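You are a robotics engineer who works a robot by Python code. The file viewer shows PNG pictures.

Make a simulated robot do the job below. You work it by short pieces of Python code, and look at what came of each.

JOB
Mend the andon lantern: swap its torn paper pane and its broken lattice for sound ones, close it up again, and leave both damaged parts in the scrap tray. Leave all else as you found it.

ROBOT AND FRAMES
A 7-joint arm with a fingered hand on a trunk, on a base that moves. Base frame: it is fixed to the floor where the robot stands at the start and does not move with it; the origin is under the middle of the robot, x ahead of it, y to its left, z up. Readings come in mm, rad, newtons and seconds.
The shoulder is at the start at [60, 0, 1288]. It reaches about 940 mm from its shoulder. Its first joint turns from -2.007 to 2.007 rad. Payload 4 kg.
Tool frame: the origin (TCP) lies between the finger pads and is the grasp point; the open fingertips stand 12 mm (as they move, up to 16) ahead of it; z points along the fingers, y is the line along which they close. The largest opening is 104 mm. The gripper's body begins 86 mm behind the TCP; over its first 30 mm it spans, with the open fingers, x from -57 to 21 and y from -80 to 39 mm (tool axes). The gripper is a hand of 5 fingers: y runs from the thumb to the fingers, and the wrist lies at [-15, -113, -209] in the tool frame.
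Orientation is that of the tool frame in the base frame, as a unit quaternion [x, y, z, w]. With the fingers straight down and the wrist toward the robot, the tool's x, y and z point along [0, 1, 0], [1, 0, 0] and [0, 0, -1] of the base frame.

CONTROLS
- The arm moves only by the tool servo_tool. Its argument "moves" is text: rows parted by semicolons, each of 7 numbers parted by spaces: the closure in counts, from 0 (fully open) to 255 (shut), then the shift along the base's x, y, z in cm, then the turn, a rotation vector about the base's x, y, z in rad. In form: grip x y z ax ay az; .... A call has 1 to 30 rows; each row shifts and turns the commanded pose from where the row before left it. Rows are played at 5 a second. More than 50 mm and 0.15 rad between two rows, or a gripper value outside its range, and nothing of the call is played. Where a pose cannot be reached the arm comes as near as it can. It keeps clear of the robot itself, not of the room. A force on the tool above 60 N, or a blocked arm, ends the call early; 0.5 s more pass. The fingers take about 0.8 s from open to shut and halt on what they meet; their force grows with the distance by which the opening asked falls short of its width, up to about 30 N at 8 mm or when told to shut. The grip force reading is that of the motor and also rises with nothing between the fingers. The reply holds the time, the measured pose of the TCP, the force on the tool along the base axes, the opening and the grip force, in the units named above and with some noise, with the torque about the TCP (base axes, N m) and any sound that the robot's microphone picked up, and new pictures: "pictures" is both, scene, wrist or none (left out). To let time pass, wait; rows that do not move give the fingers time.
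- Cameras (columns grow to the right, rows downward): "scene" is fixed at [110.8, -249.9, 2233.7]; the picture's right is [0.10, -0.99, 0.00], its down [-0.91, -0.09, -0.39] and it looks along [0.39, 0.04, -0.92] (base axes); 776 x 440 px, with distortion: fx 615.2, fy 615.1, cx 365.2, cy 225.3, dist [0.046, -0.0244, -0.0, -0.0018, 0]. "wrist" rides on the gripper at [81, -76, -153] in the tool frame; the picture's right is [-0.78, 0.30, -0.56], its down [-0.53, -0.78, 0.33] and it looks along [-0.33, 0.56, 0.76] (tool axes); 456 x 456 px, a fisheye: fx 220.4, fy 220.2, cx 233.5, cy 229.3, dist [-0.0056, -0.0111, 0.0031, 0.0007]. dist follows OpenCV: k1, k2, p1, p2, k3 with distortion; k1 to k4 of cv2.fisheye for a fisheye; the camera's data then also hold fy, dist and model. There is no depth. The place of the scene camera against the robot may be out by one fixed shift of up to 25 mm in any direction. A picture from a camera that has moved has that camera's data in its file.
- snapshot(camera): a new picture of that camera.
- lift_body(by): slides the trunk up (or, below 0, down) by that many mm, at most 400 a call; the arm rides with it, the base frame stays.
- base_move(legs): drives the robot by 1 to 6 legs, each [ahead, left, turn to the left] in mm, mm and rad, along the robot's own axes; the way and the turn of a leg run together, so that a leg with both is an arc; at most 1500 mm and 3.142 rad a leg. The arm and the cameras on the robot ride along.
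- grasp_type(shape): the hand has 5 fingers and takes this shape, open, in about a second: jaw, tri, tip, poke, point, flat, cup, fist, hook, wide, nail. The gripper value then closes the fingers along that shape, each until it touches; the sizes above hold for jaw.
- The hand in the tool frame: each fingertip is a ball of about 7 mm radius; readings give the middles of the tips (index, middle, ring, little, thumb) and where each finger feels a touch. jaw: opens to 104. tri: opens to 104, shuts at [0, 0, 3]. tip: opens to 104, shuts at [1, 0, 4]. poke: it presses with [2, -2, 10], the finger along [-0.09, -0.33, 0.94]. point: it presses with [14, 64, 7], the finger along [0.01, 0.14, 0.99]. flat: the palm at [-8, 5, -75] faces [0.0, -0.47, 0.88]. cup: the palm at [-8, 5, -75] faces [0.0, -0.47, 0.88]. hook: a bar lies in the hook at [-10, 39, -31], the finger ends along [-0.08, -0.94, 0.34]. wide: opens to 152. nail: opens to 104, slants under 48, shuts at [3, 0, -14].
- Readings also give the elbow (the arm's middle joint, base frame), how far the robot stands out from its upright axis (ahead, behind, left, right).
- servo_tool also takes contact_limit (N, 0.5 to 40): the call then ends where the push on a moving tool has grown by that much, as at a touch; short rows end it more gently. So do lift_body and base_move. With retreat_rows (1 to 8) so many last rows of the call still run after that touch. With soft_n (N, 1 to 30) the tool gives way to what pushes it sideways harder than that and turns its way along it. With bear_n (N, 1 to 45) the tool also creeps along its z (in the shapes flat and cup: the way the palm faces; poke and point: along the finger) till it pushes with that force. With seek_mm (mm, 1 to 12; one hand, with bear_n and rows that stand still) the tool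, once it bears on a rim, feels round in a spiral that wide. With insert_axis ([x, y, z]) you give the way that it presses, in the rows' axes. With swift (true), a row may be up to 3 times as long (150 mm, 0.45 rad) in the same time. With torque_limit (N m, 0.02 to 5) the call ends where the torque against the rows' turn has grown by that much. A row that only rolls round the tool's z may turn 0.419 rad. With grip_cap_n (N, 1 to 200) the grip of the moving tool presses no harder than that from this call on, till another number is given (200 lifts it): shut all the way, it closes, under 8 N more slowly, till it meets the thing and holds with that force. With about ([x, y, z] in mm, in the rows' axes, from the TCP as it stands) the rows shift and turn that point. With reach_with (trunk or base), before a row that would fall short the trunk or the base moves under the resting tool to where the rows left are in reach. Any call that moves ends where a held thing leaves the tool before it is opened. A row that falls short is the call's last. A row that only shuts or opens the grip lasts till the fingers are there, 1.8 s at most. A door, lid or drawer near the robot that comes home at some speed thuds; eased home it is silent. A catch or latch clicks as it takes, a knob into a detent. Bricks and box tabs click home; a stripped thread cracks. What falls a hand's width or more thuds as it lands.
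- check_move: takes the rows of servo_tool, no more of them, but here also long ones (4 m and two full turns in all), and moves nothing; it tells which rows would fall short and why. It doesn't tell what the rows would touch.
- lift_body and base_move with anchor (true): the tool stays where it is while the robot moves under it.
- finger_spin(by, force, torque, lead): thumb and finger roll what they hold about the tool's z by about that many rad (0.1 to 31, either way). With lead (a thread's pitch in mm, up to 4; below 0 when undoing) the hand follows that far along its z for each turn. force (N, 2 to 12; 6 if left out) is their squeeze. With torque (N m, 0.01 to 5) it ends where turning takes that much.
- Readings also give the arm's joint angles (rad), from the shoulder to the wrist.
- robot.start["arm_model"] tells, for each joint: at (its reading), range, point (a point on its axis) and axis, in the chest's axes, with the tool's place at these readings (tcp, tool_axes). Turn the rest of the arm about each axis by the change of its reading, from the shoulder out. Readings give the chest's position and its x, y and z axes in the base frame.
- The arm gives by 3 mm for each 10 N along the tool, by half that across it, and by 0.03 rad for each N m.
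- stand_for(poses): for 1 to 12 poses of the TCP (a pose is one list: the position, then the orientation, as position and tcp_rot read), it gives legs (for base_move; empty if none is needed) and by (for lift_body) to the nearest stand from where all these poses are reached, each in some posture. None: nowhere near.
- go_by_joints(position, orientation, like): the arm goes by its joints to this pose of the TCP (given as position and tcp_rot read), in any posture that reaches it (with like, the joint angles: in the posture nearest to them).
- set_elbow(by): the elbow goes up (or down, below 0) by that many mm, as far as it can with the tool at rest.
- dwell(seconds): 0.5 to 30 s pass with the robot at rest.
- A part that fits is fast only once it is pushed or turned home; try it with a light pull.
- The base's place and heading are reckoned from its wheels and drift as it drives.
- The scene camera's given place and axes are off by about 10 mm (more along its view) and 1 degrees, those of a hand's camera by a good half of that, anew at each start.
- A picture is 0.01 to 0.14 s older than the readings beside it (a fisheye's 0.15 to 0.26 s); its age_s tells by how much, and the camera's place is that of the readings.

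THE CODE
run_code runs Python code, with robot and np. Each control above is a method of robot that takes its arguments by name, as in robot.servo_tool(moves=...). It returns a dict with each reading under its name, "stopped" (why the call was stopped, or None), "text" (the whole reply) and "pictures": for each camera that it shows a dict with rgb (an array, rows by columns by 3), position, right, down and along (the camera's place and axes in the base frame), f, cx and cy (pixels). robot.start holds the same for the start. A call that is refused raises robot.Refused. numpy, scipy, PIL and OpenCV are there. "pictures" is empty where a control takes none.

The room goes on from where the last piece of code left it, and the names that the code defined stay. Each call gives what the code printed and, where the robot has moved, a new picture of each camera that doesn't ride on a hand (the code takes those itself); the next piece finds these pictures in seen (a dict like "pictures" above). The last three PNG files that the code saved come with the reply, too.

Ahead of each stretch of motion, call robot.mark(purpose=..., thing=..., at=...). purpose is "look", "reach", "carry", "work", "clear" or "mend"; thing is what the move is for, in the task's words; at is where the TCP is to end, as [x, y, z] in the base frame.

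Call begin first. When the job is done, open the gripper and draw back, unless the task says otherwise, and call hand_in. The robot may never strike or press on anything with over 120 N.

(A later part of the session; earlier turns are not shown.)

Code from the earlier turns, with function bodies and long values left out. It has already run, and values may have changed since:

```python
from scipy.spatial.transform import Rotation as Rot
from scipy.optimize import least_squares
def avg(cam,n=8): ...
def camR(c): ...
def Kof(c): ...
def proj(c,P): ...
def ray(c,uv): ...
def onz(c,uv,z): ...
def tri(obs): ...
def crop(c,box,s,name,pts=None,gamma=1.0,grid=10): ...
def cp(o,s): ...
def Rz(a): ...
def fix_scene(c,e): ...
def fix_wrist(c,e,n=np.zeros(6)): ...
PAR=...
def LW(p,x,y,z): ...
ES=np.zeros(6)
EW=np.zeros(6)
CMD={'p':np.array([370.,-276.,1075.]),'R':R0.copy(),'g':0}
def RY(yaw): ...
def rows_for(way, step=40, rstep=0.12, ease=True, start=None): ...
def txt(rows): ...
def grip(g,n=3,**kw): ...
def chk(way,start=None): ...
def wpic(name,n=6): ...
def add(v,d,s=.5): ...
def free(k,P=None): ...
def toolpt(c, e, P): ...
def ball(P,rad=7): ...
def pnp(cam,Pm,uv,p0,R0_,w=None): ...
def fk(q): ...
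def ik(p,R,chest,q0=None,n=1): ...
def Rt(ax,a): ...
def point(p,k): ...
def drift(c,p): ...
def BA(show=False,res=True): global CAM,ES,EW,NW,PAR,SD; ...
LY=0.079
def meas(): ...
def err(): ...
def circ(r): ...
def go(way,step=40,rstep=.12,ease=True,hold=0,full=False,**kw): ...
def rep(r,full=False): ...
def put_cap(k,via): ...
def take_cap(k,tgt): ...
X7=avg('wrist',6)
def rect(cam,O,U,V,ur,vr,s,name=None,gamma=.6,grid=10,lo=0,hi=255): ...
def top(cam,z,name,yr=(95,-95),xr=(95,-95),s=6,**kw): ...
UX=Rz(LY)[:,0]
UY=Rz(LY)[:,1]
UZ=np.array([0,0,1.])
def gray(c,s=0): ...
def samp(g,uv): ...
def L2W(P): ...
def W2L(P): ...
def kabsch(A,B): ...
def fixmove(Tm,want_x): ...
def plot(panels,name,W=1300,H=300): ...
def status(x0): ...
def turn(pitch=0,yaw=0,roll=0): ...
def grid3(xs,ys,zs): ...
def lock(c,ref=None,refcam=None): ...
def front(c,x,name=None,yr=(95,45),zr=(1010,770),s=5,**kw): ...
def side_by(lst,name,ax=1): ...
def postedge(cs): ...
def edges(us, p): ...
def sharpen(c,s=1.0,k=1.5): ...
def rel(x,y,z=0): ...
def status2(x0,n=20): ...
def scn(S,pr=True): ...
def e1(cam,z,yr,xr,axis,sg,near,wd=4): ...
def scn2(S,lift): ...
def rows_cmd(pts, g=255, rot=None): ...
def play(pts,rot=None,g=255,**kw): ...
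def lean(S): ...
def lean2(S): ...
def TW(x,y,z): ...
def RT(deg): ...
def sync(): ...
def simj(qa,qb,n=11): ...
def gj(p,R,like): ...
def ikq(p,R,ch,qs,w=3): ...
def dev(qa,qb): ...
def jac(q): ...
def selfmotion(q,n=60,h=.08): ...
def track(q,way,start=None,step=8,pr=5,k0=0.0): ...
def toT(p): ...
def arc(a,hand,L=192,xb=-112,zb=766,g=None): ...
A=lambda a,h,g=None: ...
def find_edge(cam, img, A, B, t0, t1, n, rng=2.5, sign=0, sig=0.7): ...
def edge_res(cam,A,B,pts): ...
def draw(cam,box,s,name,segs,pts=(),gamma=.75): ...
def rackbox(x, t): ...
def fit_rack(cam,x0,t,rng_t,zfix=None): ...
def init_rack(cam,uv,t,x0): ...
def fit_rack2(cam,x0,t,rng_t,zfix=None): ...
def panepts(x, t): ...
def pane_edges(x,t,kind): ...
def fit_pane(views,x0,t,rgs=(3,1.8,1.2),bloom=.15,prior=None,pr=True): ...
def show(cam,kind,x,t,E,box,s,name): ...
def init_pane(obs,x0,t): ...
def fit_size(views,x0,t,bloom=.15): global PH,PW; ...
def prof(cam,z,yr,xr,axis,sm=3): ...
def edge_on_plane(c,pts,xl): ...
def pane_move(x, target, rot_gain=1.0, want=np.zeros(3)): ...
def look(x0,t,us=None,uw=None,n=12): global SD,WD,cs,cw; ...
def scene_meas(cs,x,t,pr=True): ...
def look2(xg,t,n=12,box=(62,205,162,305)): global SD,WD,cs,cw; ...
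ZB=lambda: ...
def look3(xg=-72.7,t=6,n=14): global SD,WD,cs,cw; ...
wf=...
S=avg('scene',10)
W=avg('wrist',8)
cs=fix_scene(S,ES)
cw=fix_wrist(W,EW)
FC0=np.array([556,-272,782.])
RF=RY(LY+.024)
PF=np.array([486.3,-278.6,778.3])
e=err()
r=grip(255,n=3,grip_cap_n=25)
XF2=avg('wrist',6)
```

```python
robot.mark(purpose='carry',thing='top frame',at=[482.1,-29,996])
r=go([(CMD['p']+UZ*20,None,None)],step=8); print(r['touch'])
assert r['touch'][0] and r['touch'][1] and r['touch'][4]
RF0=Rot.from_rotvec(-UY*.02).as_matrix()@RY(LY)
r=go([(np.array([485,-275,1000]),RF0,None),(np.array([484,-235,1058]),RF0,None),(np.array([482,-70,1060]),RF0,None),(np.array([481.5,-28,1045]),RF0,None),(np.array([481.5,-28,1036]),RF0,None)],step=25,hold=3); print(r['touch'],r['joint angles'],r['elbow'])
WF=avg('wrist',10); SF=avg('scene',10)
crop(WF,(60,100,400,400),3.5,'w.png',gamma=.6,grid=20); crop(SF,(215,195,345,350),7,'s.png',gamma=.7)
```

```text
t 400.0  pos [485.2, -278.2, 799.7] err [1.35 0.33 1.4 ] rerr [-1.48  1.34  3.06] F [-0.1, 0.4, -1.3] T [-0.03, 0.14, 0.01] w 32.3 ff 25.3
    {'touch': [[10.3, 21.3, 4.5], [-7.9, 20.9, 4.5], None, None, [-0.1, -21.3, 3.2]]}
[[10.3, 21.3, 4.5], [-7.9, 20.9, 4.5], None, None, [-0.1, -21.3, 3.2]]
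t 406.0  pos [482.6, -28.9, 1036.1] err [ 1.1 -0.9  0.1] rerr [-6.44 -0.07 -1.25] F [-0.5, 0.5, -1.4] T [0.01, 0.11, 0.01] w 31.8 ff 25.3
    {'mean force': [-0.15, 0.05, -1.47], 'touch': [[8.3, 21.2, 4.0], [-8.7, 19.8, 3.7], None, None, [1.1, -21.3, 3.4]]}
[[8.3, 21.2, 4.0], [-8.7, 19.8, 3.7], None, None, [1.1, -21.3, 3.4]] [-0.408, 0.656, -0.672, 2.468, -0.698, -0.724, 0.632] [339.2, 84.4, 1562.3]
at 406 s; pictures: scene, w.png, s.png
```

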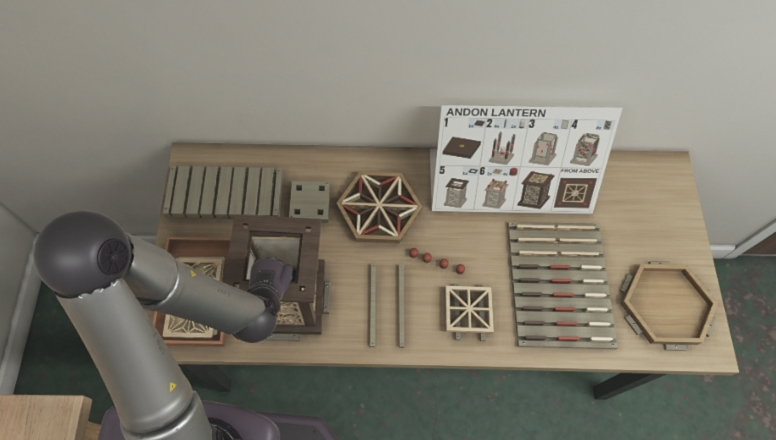

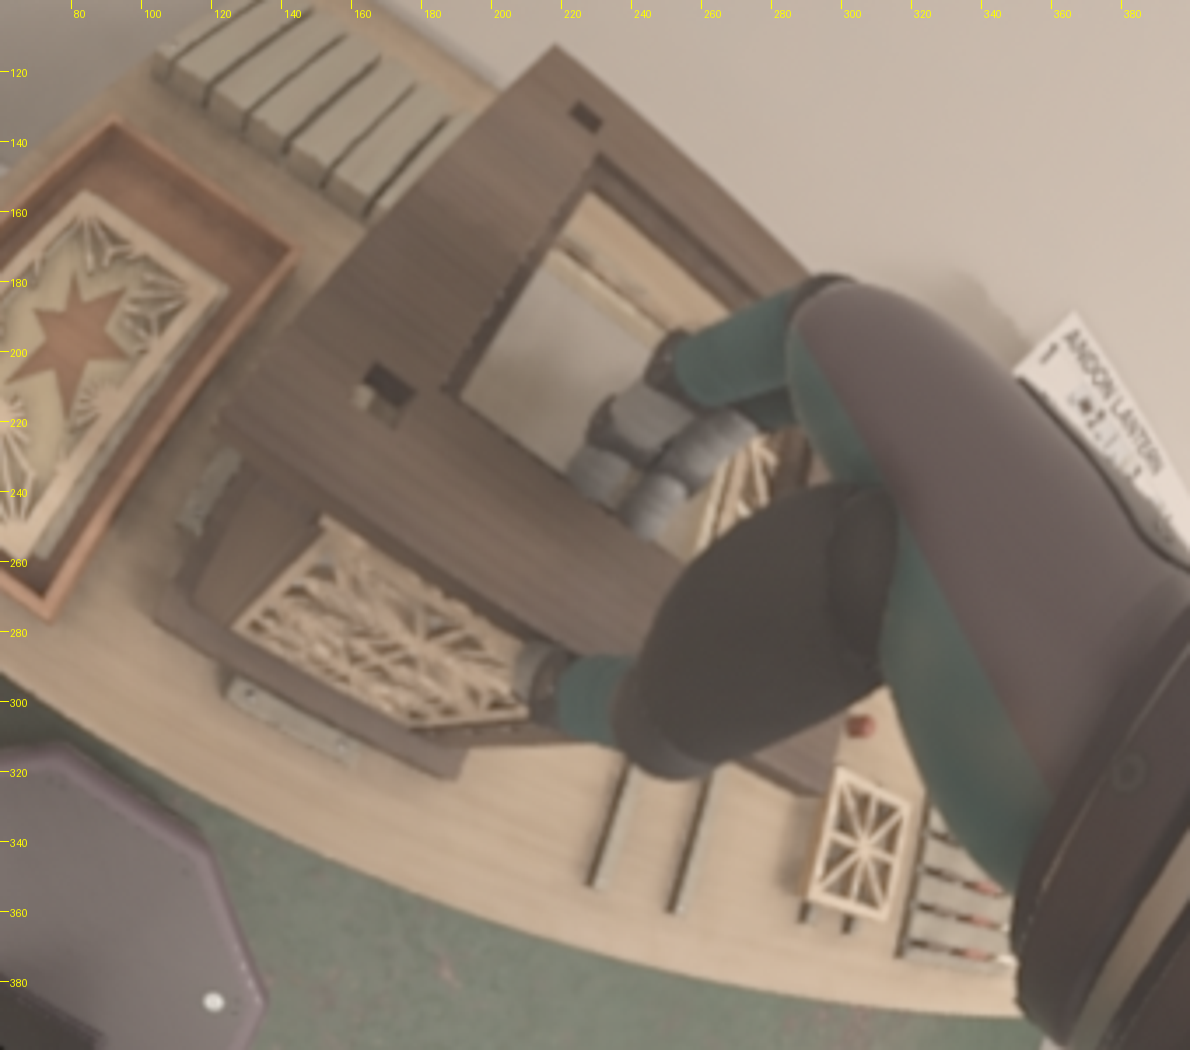

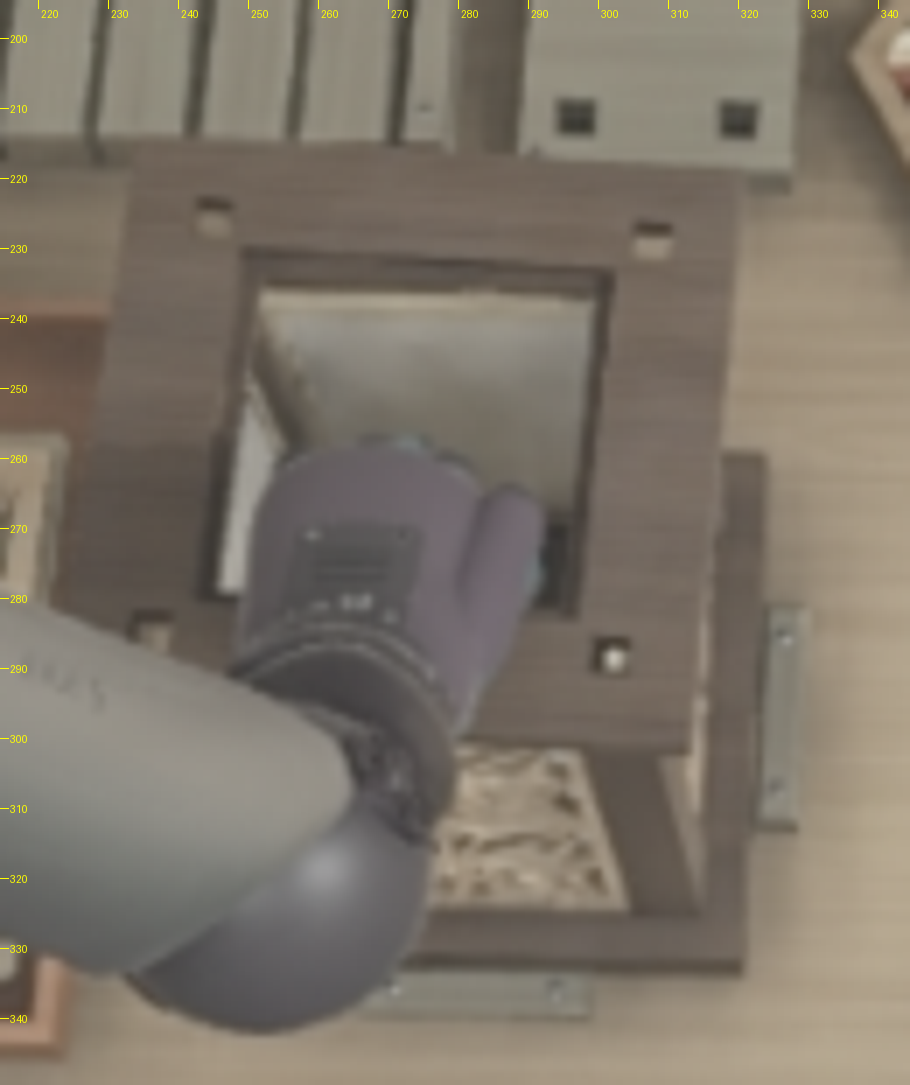

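```python
FO,FR_,FH=92.,56.,66.2
def fpts(x):
    R=Rot.from_rotvec(x[3:6]).as_matrix(); return lambda *q: LW(PAR,*(np.array(x[:3])+R@np.array(q,float)))
def fedges(x):
    f=fpts(x); O,Q=FO,FR_
    return dict(Lo=(f(-O,O,0),f(O,O,0)),Fo=(f(O,O,0),f(O,-O,0)),Ro=(f(O,-O,0),f(-O,-O,0)),Rb=(f(O,-O,-12),f(-O,-O,-12)),Nb=(f(-O,-O,-12),f(-O,O,-12)),No=(f(-O,-O,0),f(-O,O,0)),
                Li=(f(-Q,Q,0),f(Q,Q,0)),Fi=(f(Q,Q,0),f(Q,-Q,0)),Ri=(f(Q,-Q,0),f(-Q,-Q,0)),Ni=(f(-Q,-Q,0),f(-Q,Q,0)))
def fit_frame(views,obs,x0,rgs=(2,1.3,1)):
    x=np.array(x0,float)
    fo=lambda x: np.concatenate([proj(c,fpts(x)(*m))[0]-uv for c,m,uv in obs]) if obs else np.zeros(0)
    if obs: x=least_squares(fo,x,x_scale=[1,1,1,.01,.01,.01]).x; print('points',np.round(x[:3],1),np.round(x[3:]*1e3),np.round(fo(x),1))
    for rg in rgs:
        E=[(cam,k,find_edge(cam,cam['rgb'],*fedges(x)[k],a,b,n,rg,sg)) for cam,use in views for k,a,b,n,sg in use]
        def f(x):
            sg=fedges(x); return np.concatenate([edge_res(cam,*sg[k],e) for cam,k,e in E]+[fo(x)*.7])
        so=least_squares(f,x,x_scale=[1,1,1,.01,.01,.01],loss='soft_l1',f_scale=.25); x=so.x
    print('top centre',np.round(x[:3],2),'rot mrad',np.round(x[3:]*1e3,1),[(cam['model'][0]+k,round(float(np.median(edge_res(cam,*fedges(x)[k],e))),2)) for cam,k,e in E if e])
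    return x,E
def showf(cam,x,E,box,s,name):
    f=fpts(x); segs=list(fedges(x).values())
    for a in (1,-1):
        for b in (1,-1):
            C=[f(a*FH+u*5.6,b*FH+v*5.6,0) for u,v in ((1,1),(1,-1),(-1,-1),(-1,1))]; segs+=[(C[i],C[i-1]) for i in range(4)]
    draw(cam,box,s,name,segs,[p[1] for c,k,e in E if c is cam for p in e],gamma=.6)
cs=fix_scene(SF,ES); cw=fix_wrist(WF,EW)
obs=[(cs,(FH,FH,0),(244.7,225.2)),(cs,(FH,-FH,0),(307.4,228.3)),(cs,(-FH,-FH,0),(301.5,287.8)),(cw,(-FH,FH,0),(169.3,211.7)),(cw,(FH,FH,0),(226.8,132.5)),(cw,(FO,FO,0),(218,111.7)),(cw,(-FO,-FO,-12),(293,327))]
FUS=[('Fo',.05,.35,5,0),('Fo',.62,.85,4,0),('Lo',.78,.95,4,0),('Rb',.05,.3,5,0),('Nb',.2,.36,5,0),('Fi',.1,.9,8,0)]
FUW=[('Lo',.08,.25,4,0),('Lo',.35,.95,8,0),('Fo',.04,.5,8,0),('Nb',.55,.72,5,0),('Nb',.04,.17,4,0),('Ni',.72,.88,4,0),('Fi',.08,.5,5,0)]
xF,E=fit_frame([(cs,FUS),(cw,FUW)],obs,[0,0,1038,0,0,0])
showf(cw,xF,E,(105,100,310,340),5,'w.png'); showf(cs,xF,E,(215,205,330,315),9,'s.png')
```

```text
points [  -0.9   -5.2 1044.8] [-21.  21. -32.] [ 0.2  0.   0.4 -0.6  0.4 -0.4 -0.1 -0.2  0.1 -0.1 -0.5 -0.1 -0.2  0.6]
top centre [  -0.72   -5.71 1042.14] rot mrad [ 17.3  25.4 -31.5] [('rFo', -0.03), ('rFo', 0.25), ('rLo', -0.46), ('rRb', 0.95), ('rNb', 0.08), ('rFi', -0.27), ('fLo', 0.16), ('fLo', 0.2), ('fFo', -0.01), ('fNb', -0.05), ('fNb', -0.22), ('fNi', 0.29), ('fFi', 0.18)]
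at 406 s; pictures: w.png, s.png
```

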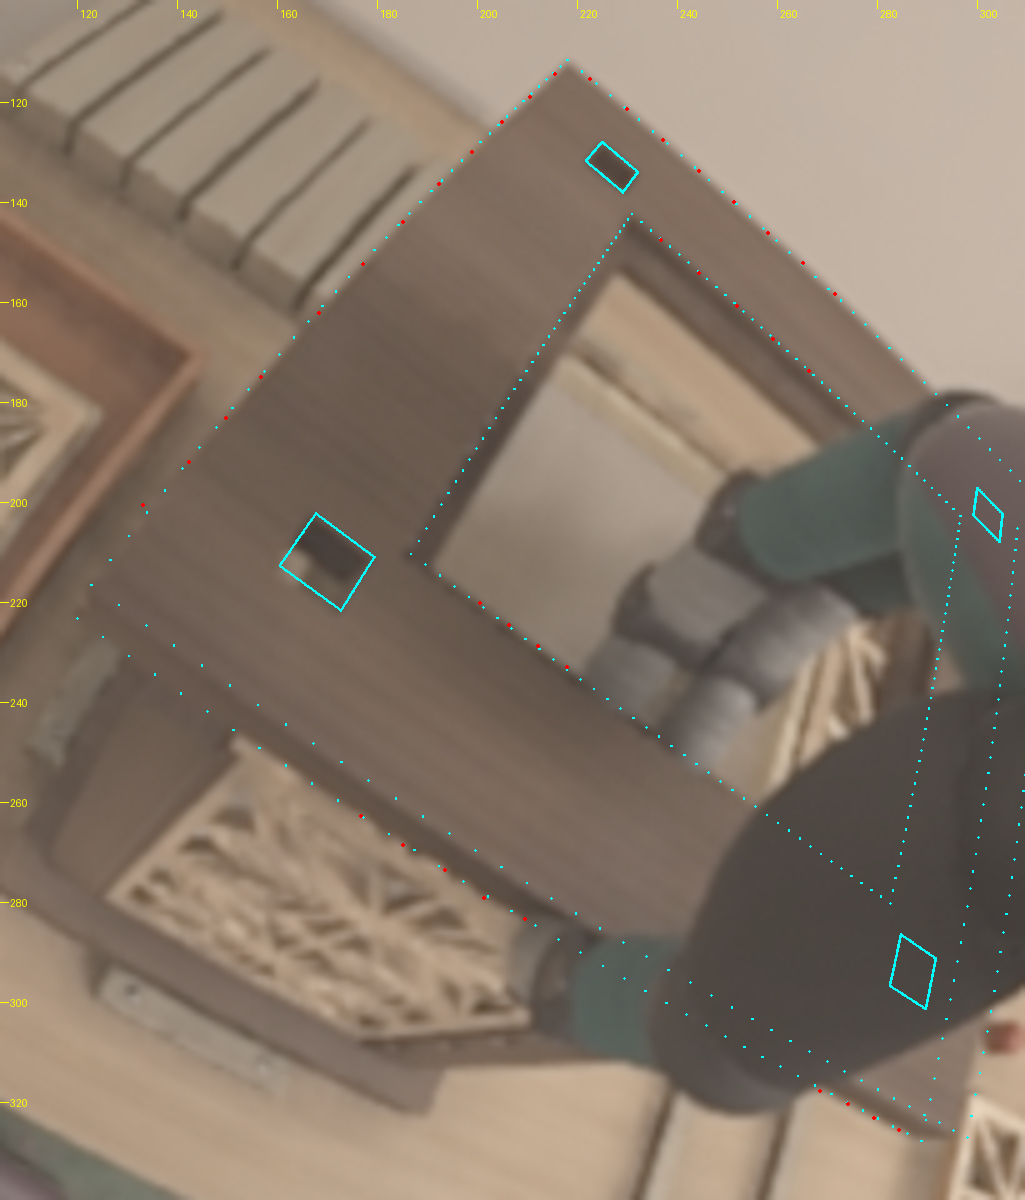

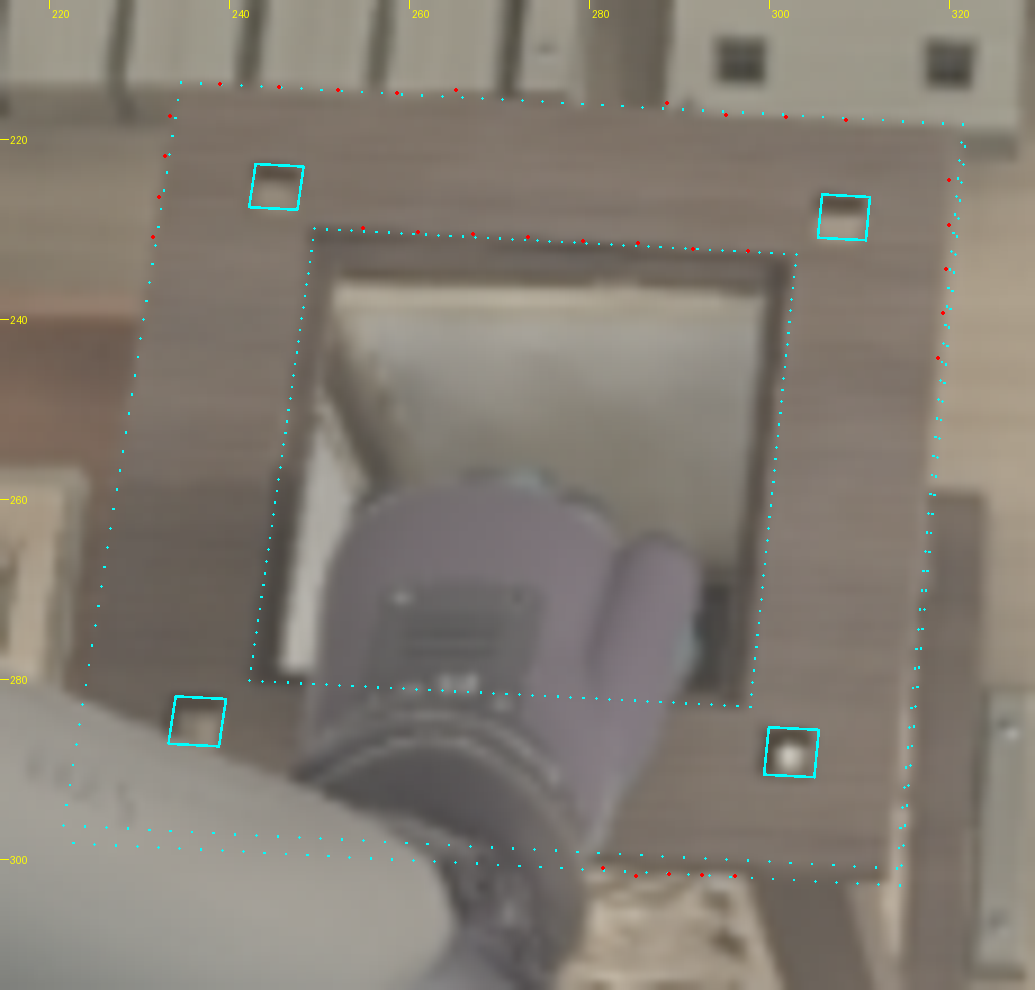

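```python
FO,FR_=91.5,55.6
FUW2=[('Lo',.3,.95,10,0),('Fo',.04,.5,8,0),('Nb',.55,.72,5,0),('Nb',.03,.12,4,0),('Ni',.72,.88,4,0),('Fi',.08,.5,5,0),('Ro',.9,.97,2,0)]
def hole_uv(c,uv,r=9):
    g=gray(c); u,v=int(uv[0]),int(uv[1]); sub=g[v-r:v+r+1,u-r:u+r+1]; return sub
res={}
for nm,pic,x0,ob in (('bars',XF2,np.r_[W2L(FC0)[0]+[1,0,0],0,0,.024],[((-FH,FH,0),(166.8,213.5)),((FH,FH,0),(224.5,129.7)),((FO,FO,0),(215.7,108.5)),((-FO,-FO,-12),(297,324.5)),((-FO,FO,0),(119,222))]),
                     ('lantern',X7,[0,0,999.5,0,0,0],[((-FR_,FR_,0),(181.5,212)),((FR_,FR_,0),(226.5,138.5)),((-FO,-FO,-12),(296,323)),((-FO,FO,0),(116.5,222))]),
                     ('now',WF,xF,[((-FH,FH,0),(169.3,211.7)),((FH,FH,0),(226.8,132.5)),((FO,FO,0),(218,111.7)),((-FO,-FO,-12),(293,327)),((-FO,FO,0),(121,216.5))])):
    c=fix_wrist(pic,EW); print(nm); res[nm]=fit_frame([(c,FUW2)],[(c,m,uv) for m,uv in ob],x0)
    showf(c,*res[nm],(105,95,310,340),4,nm+'.png')
print(W2L(FC0+1.5*UX+.6*UY))
```

```text
bars
points [ -19.6 -250.7  790. ] [-67.  -0.  24.] [-0.4  0.3  0.4 -0.6 -0.6  0.2 -0.   0.3  0.6 -0.3]
top centre [ -21.41 -251.41  788.75] rot mrad [-11.   28.4  26.4] [('fLo', 0.03), ('fFo', -0.12), ('fNb', -0.05), ('fNb', -0.08), ('fNi', 0.09), ('fFi', 0.52), ('fRo', -0.12)]
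lantern
points [  -2.1    0.1 1004.9] [-73.   4.   4.] [-0.2 -0.9 -0.2 -0.1 -0.1  0.5  0.5  0.5]
top centre [  -3.85   -0.58 1004.65] rot mrad [-3.7 28.2 10. ] [('fLo', 0.12), ('fFo', -0.11), ('fNb', 0.08), ('fNb', -0.23), ('fNi', 0.2), ('fFi', 0.36), ('fRo', -0.29)]
now
points [  -1.4   -4.8 1045.6] [-26.  20. -34.] [-0.6 -0.3  0.1 -0.3 -0.3  0.   0.   0.4  0.8  0.1]
top centre [  -2.96   -5.45 1045.03] rot mrad [  5.1  35.8 -33.9] [('fLo', 0.02), ('fFo', -0.09), ('fNb', 0.09), ('fNb', -0.09), ('fNi', -0.04), ('fFi', 0.32), ('fRo', -0.5)]
[[ -15.36 -249.88  782.  ]]
at 406 s; pictures: bars.png, lantern.png, now.png
```

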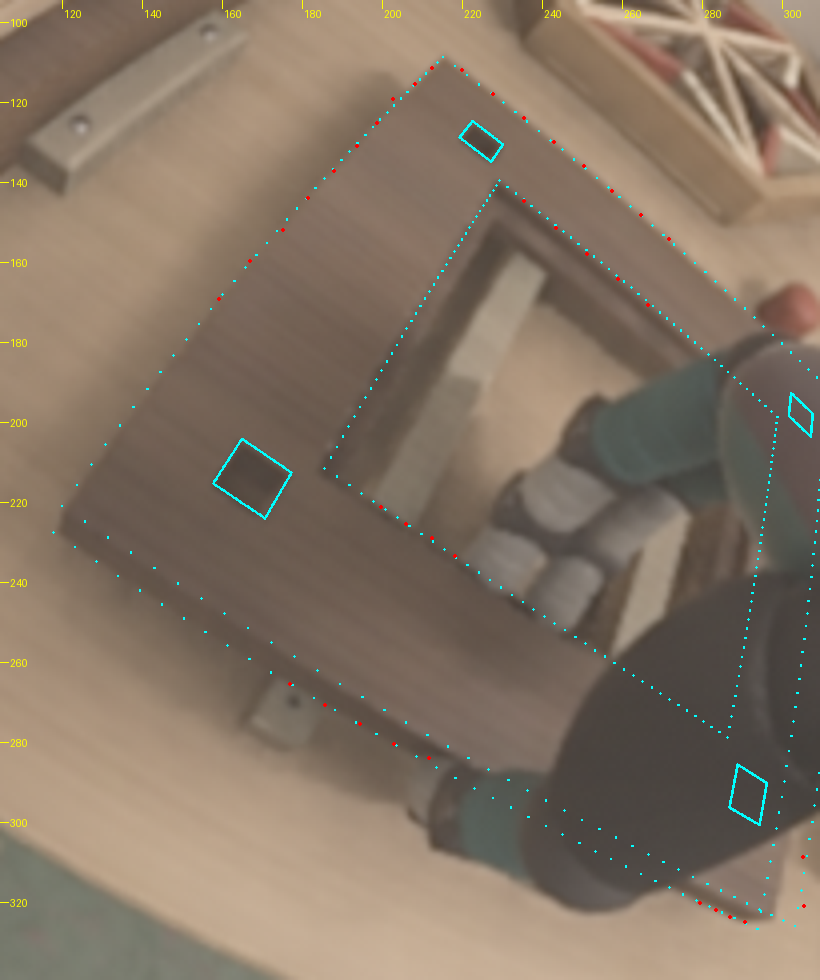

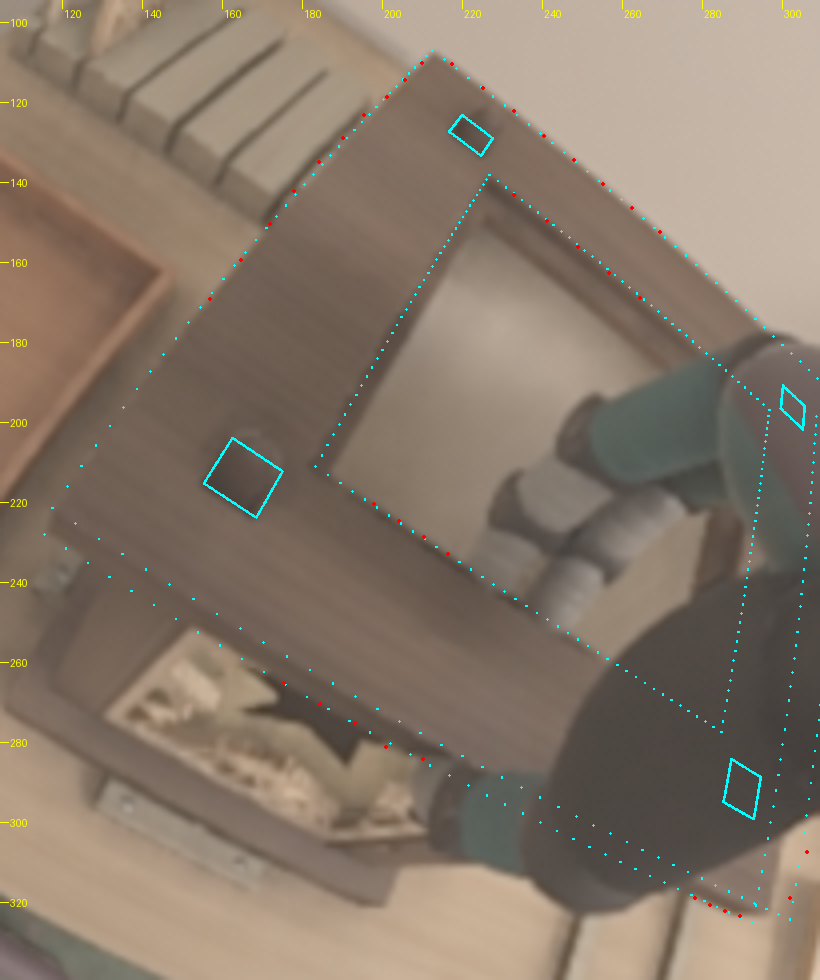

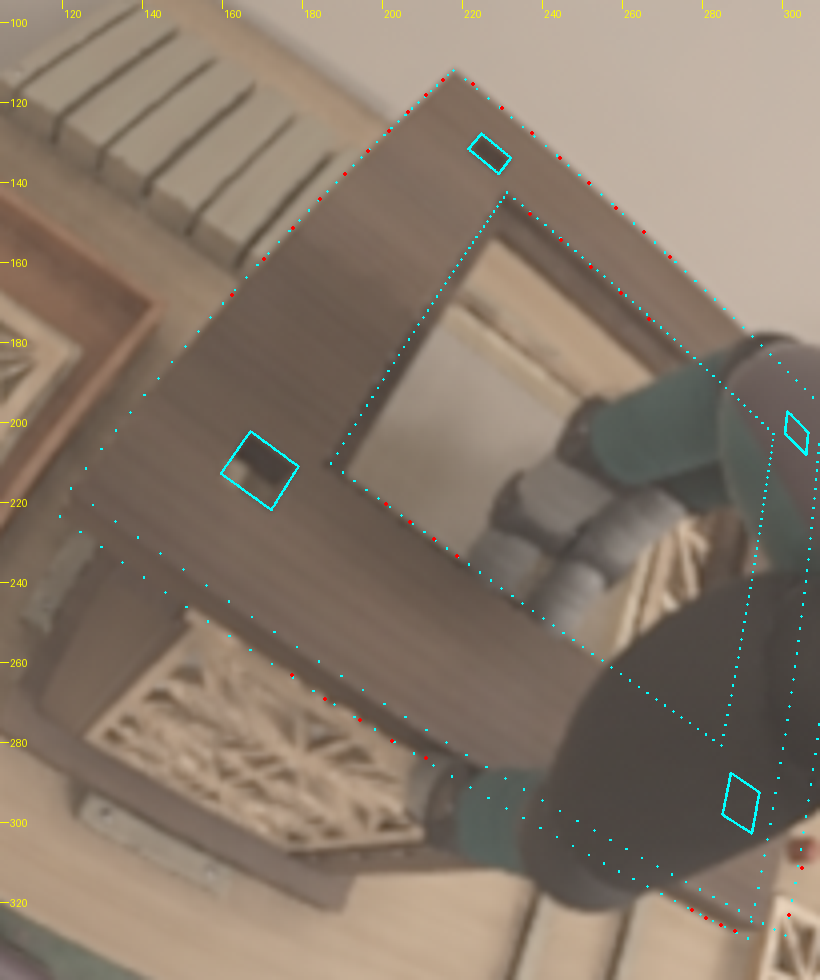

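```python
cb=fix_wrist(XF2,EW); cw=fix_wrist(WF,EW)
crop(XF2,(260,295,320,335),14,'a.png',gamma=.6); crop(WF,(260,295,320,335),14,'b.png',gamma=.6)
for zt in (782,):
    rect(cb,np.r_[FC0[:2],zt],UY,UX,(105,-105),(105,-105),5,'c.png',gamma=.6)
```

```text
at 406 s; pictures: a.png, b.png, c.png
```

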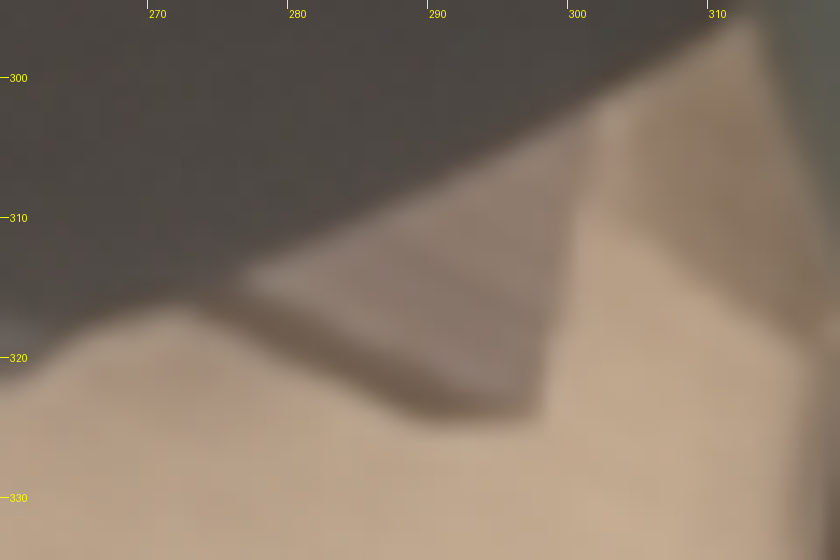

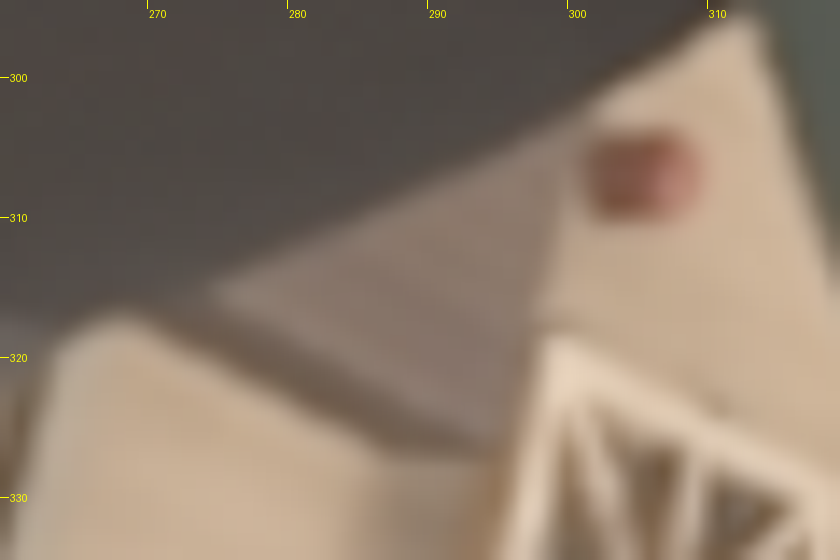

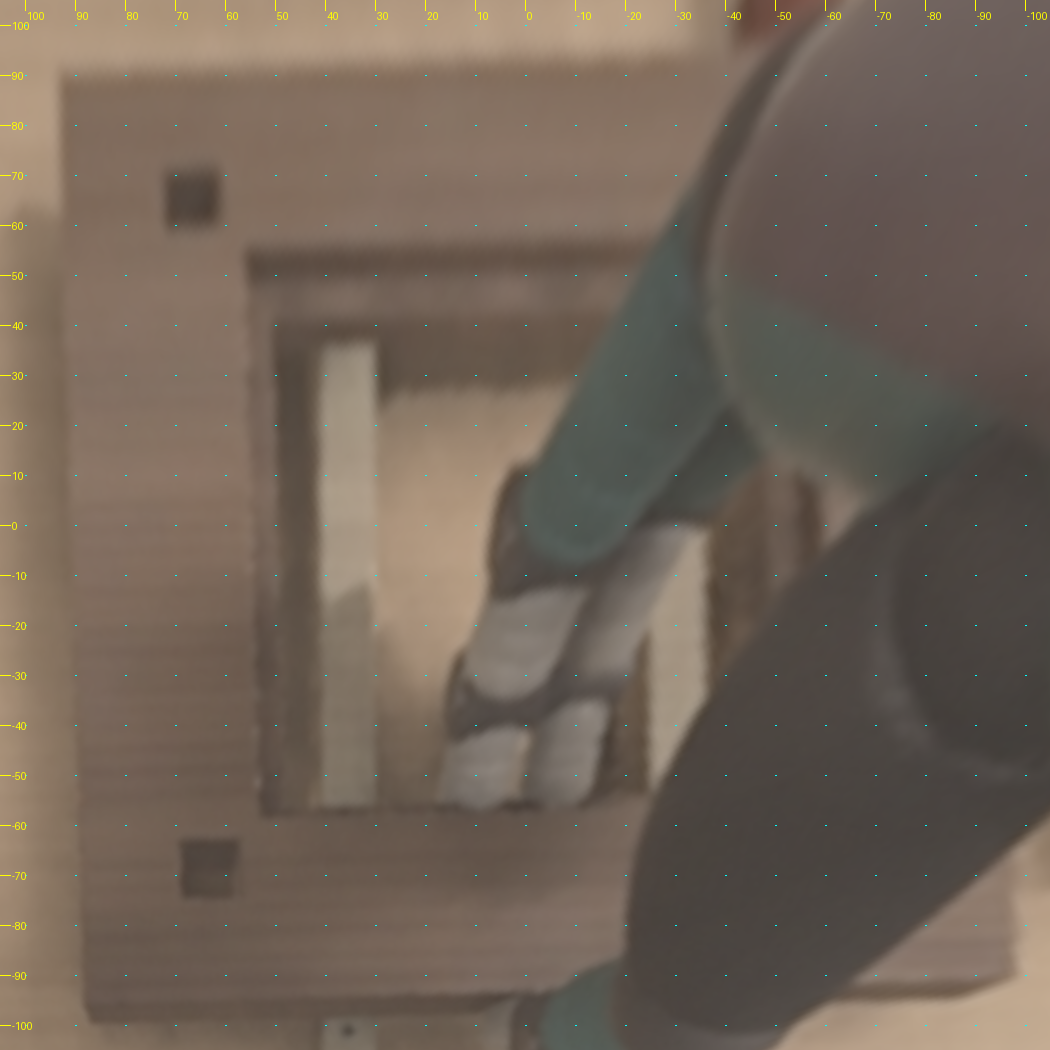

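```python
FO,FR_=92.,56.
FUW2=[('Lo',.3,.95,10,0),('Fo',.04,.5,8,0),('Nb',.55,.72,5,0),('Nb',.02,.11,4,0),('Ni',.72,.88,4,0),('Ro',.9,.935,3,0)]
OB={'bars':[((-FH,FH,0),(166.8,213.5)),((FH,FH,0),(224.5,129.7)),((FO,FO,0),(215.7,108.5)),((-FO,-FO,0),(297.8,324.3)),((-FO,FO,0),(119,222))],
    'lantern':[((-FR_,FR_,0),(181.5,212)),((FR_,FR_,0),(226.5,138.5)),((-FO,-FO,0),(296.5,323)),((-FO,FO,0),(116.5,222))],
    'now':[((-FH,FH,0),(169.3,211.7)),((FH,FH,0),(226.8,132.5)),((FO,FO,0),(218,111.7)),((-FO,-FO,0),(295.3,327.3)),((-FO,FO,0),(121,216.5))]}
for nm,pic in (('bars',XF2),('lantern',X7),('now',WF)):
    c=fix_wrist(pic,EW); print(nm); res[nm]=fit_frame([(c,FUW2)],[(c,m,uv) for m,uv in OB[nm]],res[nm][0],rgs=(1.5,1))
FUS=[('Fo',.05,.35,5,0),('Fo',.62,.85,4,0),('Lo',.78,.95,4,0),('Ro',.05,.3,5,0),('Nb',.2,.36,5,0),('Fi',.1,.9,8,0)]
print('both'); xF,E=fit_frame([(cs,FUS),(cw,FUW2)],obs[:3]+[(cs,(-FH,FH,0),(235.8,284.3))]+[(cw,m,uv) for m,uv in OB['now']],res['now'][0],rgs=(1.5,1))
showf(cw,xF,E,(105,100,310,340),4,'w.png'); showf(cs,xF,E,(215,205,330,315),9,'s.png')
```

```text
bars
points [ -18.7 -251.1  784.4] [-11.  -4.  24.] [-0.5  0.7  0.2  0.1 -0.3 -0.3  0.1  0.1  0.5 -0.6]
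top centre [ -18.51 -251.29  784.01] rot mrad [-9.  -1.8 24.2] [('fLo', 0.12), ('fFo', 0.02), ('fNb', -0.05), ('fNb', 0.14), ('fNi', 0.6), ('fRo', -0.0)]
lantern
points [  -1.7   -0.5 1000.3] [3. 1. 8.] [-0.4 -0.3 -0.3 -0.3  0.   0.5  0.6  0.1]
top centre [  -1.24   -0.66 1000.26] rot mrad [4.9 3.3 9. ] [('fLo', 0.16), ('fFo', 0.03), ('fNb', -0.1), ('fNb', 0.02), ('fNi', 1.43), ('fRo', 0.06)]
now
points [  -1.1   -5.1 1041.1] [ 26.  19. -35.] [-0.5  0.1 -0.1  0.3 -0.  -0.4  0.1  0.2  0.6 -0.2]
top centre [   0.03   -5.68 1040.81] rot mrad [ 16.4  15.9 -35. ] [('fLo', 0.04), ('fFo', 0.03), ('fNb', -0.17), ('fNb', 0.04), ('fNi', 0.75), ('fRo', 0.06)]
both
points [  -0.6   -5.  1041.2] [ 19.  15. -35.] [ 0.3 -0.   0.6  0.5  0.5  0.6  0.3  0.5 -0.8 -0.1 -0.2  0.  -0.1 -0.6
  0.3 -0.3  0.5 -0.2]
top centre [  -0.08   -5.58 1040.94] rot mrad [ 19.2  17.6 -33.4] [('rFo', 0.21), ('rFo', 0.37), ('rLo', -0.49), ('rRo', 0.45), ('rNb', 0.07), ('rFi', -0.12), ('fLo', 0.22), ('fFo', 0.02), ('fNb', -0.13), ('fNb', 0.01), ('fNi', 0.69), ('fRo', 0.1)]
at 406 s; pictures: w.png, s.png
```

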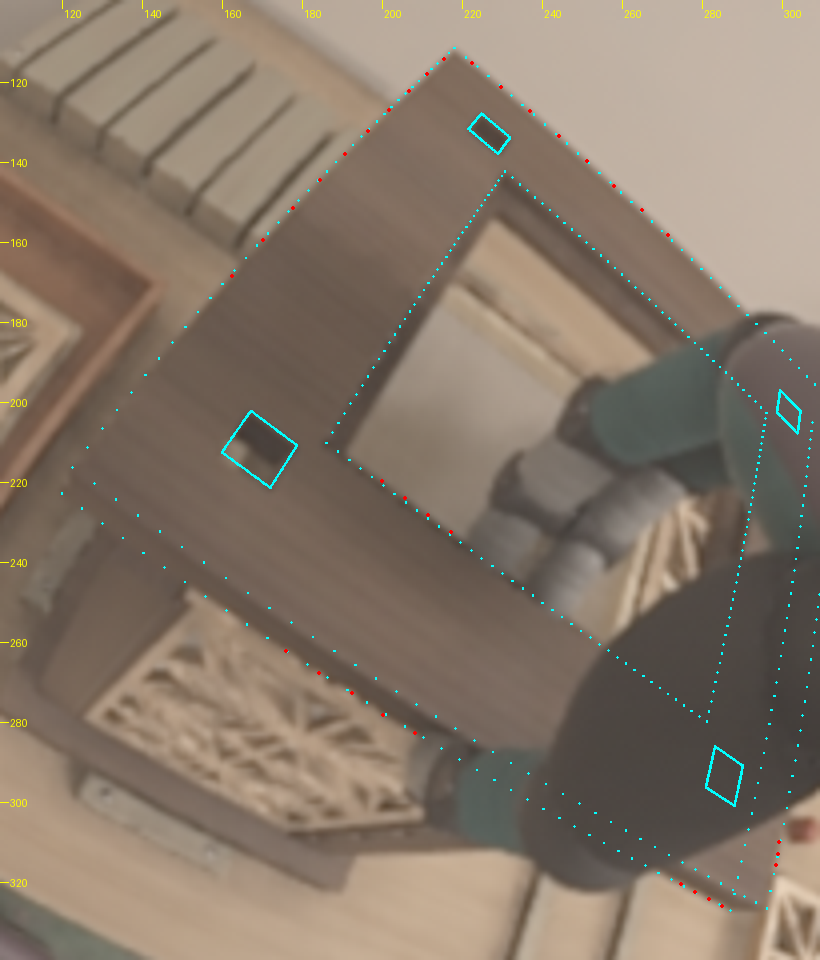

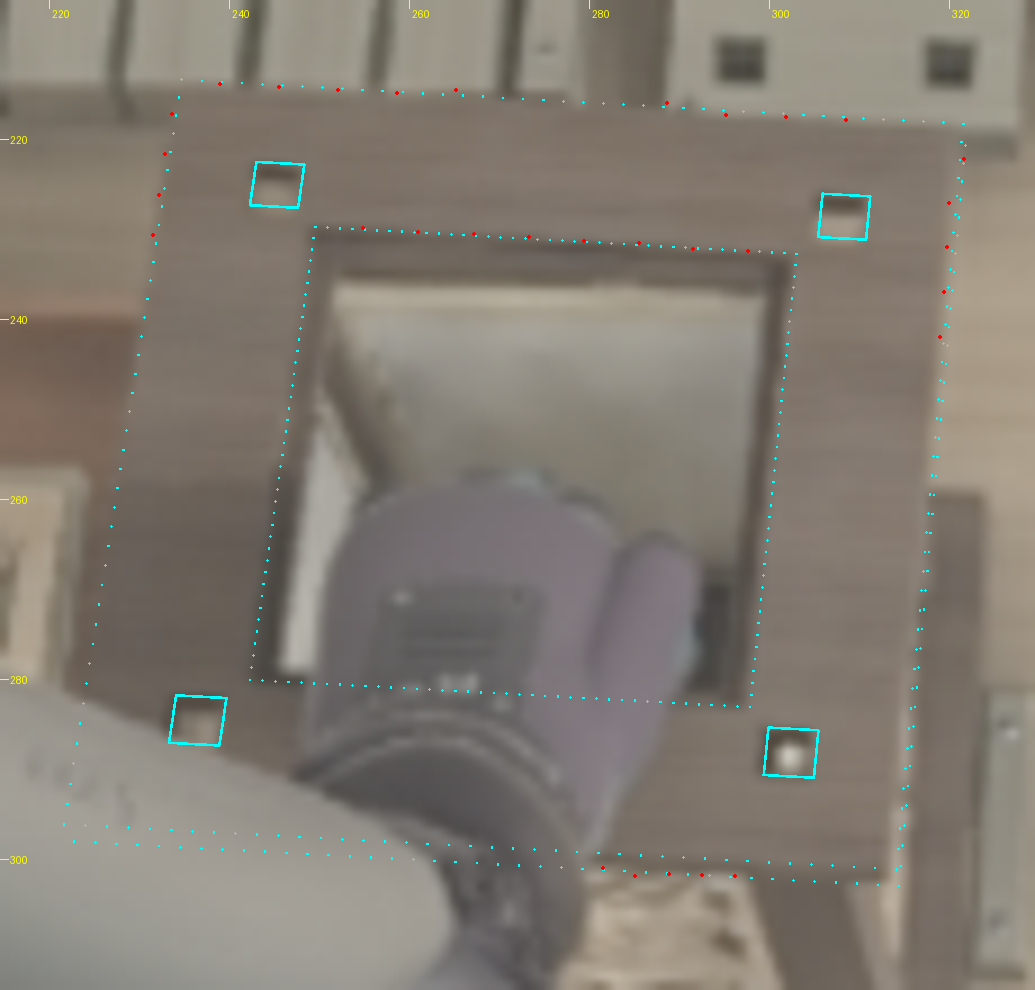

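```python
xF[3]=.021
p,R=pane_move(xF,(-0.6,-0.4,1025.5),want=np.array([0,0,.002])); print(W2L(p))
r=go([(p+UZ*7,R,None),(p,R,None)],step=5,rstep=.02,hold=3)
def lookf(x0,n=10):
    global WF,SF,cs,cw
    WF=avg('wrist',n); SF=avg('scene',n); cs=fix_scene(SF,ES); cw=fix_wrist(WF,EW)
    xw,_=fit_frame([(cw,FUW2)],[],x0,rgs=(2.5,1.5,1))
    x,E=fit_frame([(cs,FUS),(cw,FUW2)],[],xw,rgs=(1.5,1))
    showf(cw,x,E,(105,100,310,340),4,'w.png'); showf(cs,x,E,(215,205,330,315),9,'s.png'); top(cs,x[2],'t.png',(100,-100),(100,-100),5); return x
xF2=lookf([-.6,-.4,1025.5+err()[2],0,0,0])
```

```text
[[ -71.24    0.24 1019.37]]
t 407.9  pos [482.6, -26.5, 1020.5] err [ 0.69 -0.12  1.13] rerr [-4.82 -2.87  2.87] F [0.6, -0.9, -0.5] T [0.01, 0.12, 0.03] w 31.7 ff 25.1
    {'mean force': [0.09, -0.08, -1.45], 'touch': [[7.5, 21.3, 3.0], [-9.0, 21.5, 3.6], None, None, [-1.3, -21.4, 2.4]]}
top centre [  -1.     -0.81 1028.55] rot mrad [-19.4   6.9  35. ] [('fLo', 0.27), ('fFo', -0.01), ('fNb', -0.3), ('fNb', 0.16), ('fNi', 0.26), ('fRo', 0.14)]
top centre [  -0.83   -0.2  1028.52] rot mrad [-22.1   4.5  36.3] [('rFo', -0.39), ('rFo', 0.01), ('rLo', -1.07), ('rRo', 1.0), ('rNb', 0.17), ('rFi', -0.25), ('fLo', 0.84), ('fFo', 0.1), ('fNb', -0.53), ('fNb', -0.12), ('fNi', 0.27), ('fRo', -0.09)]
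at 408 s; pictures: scene, w.png, s.png, t.png
```

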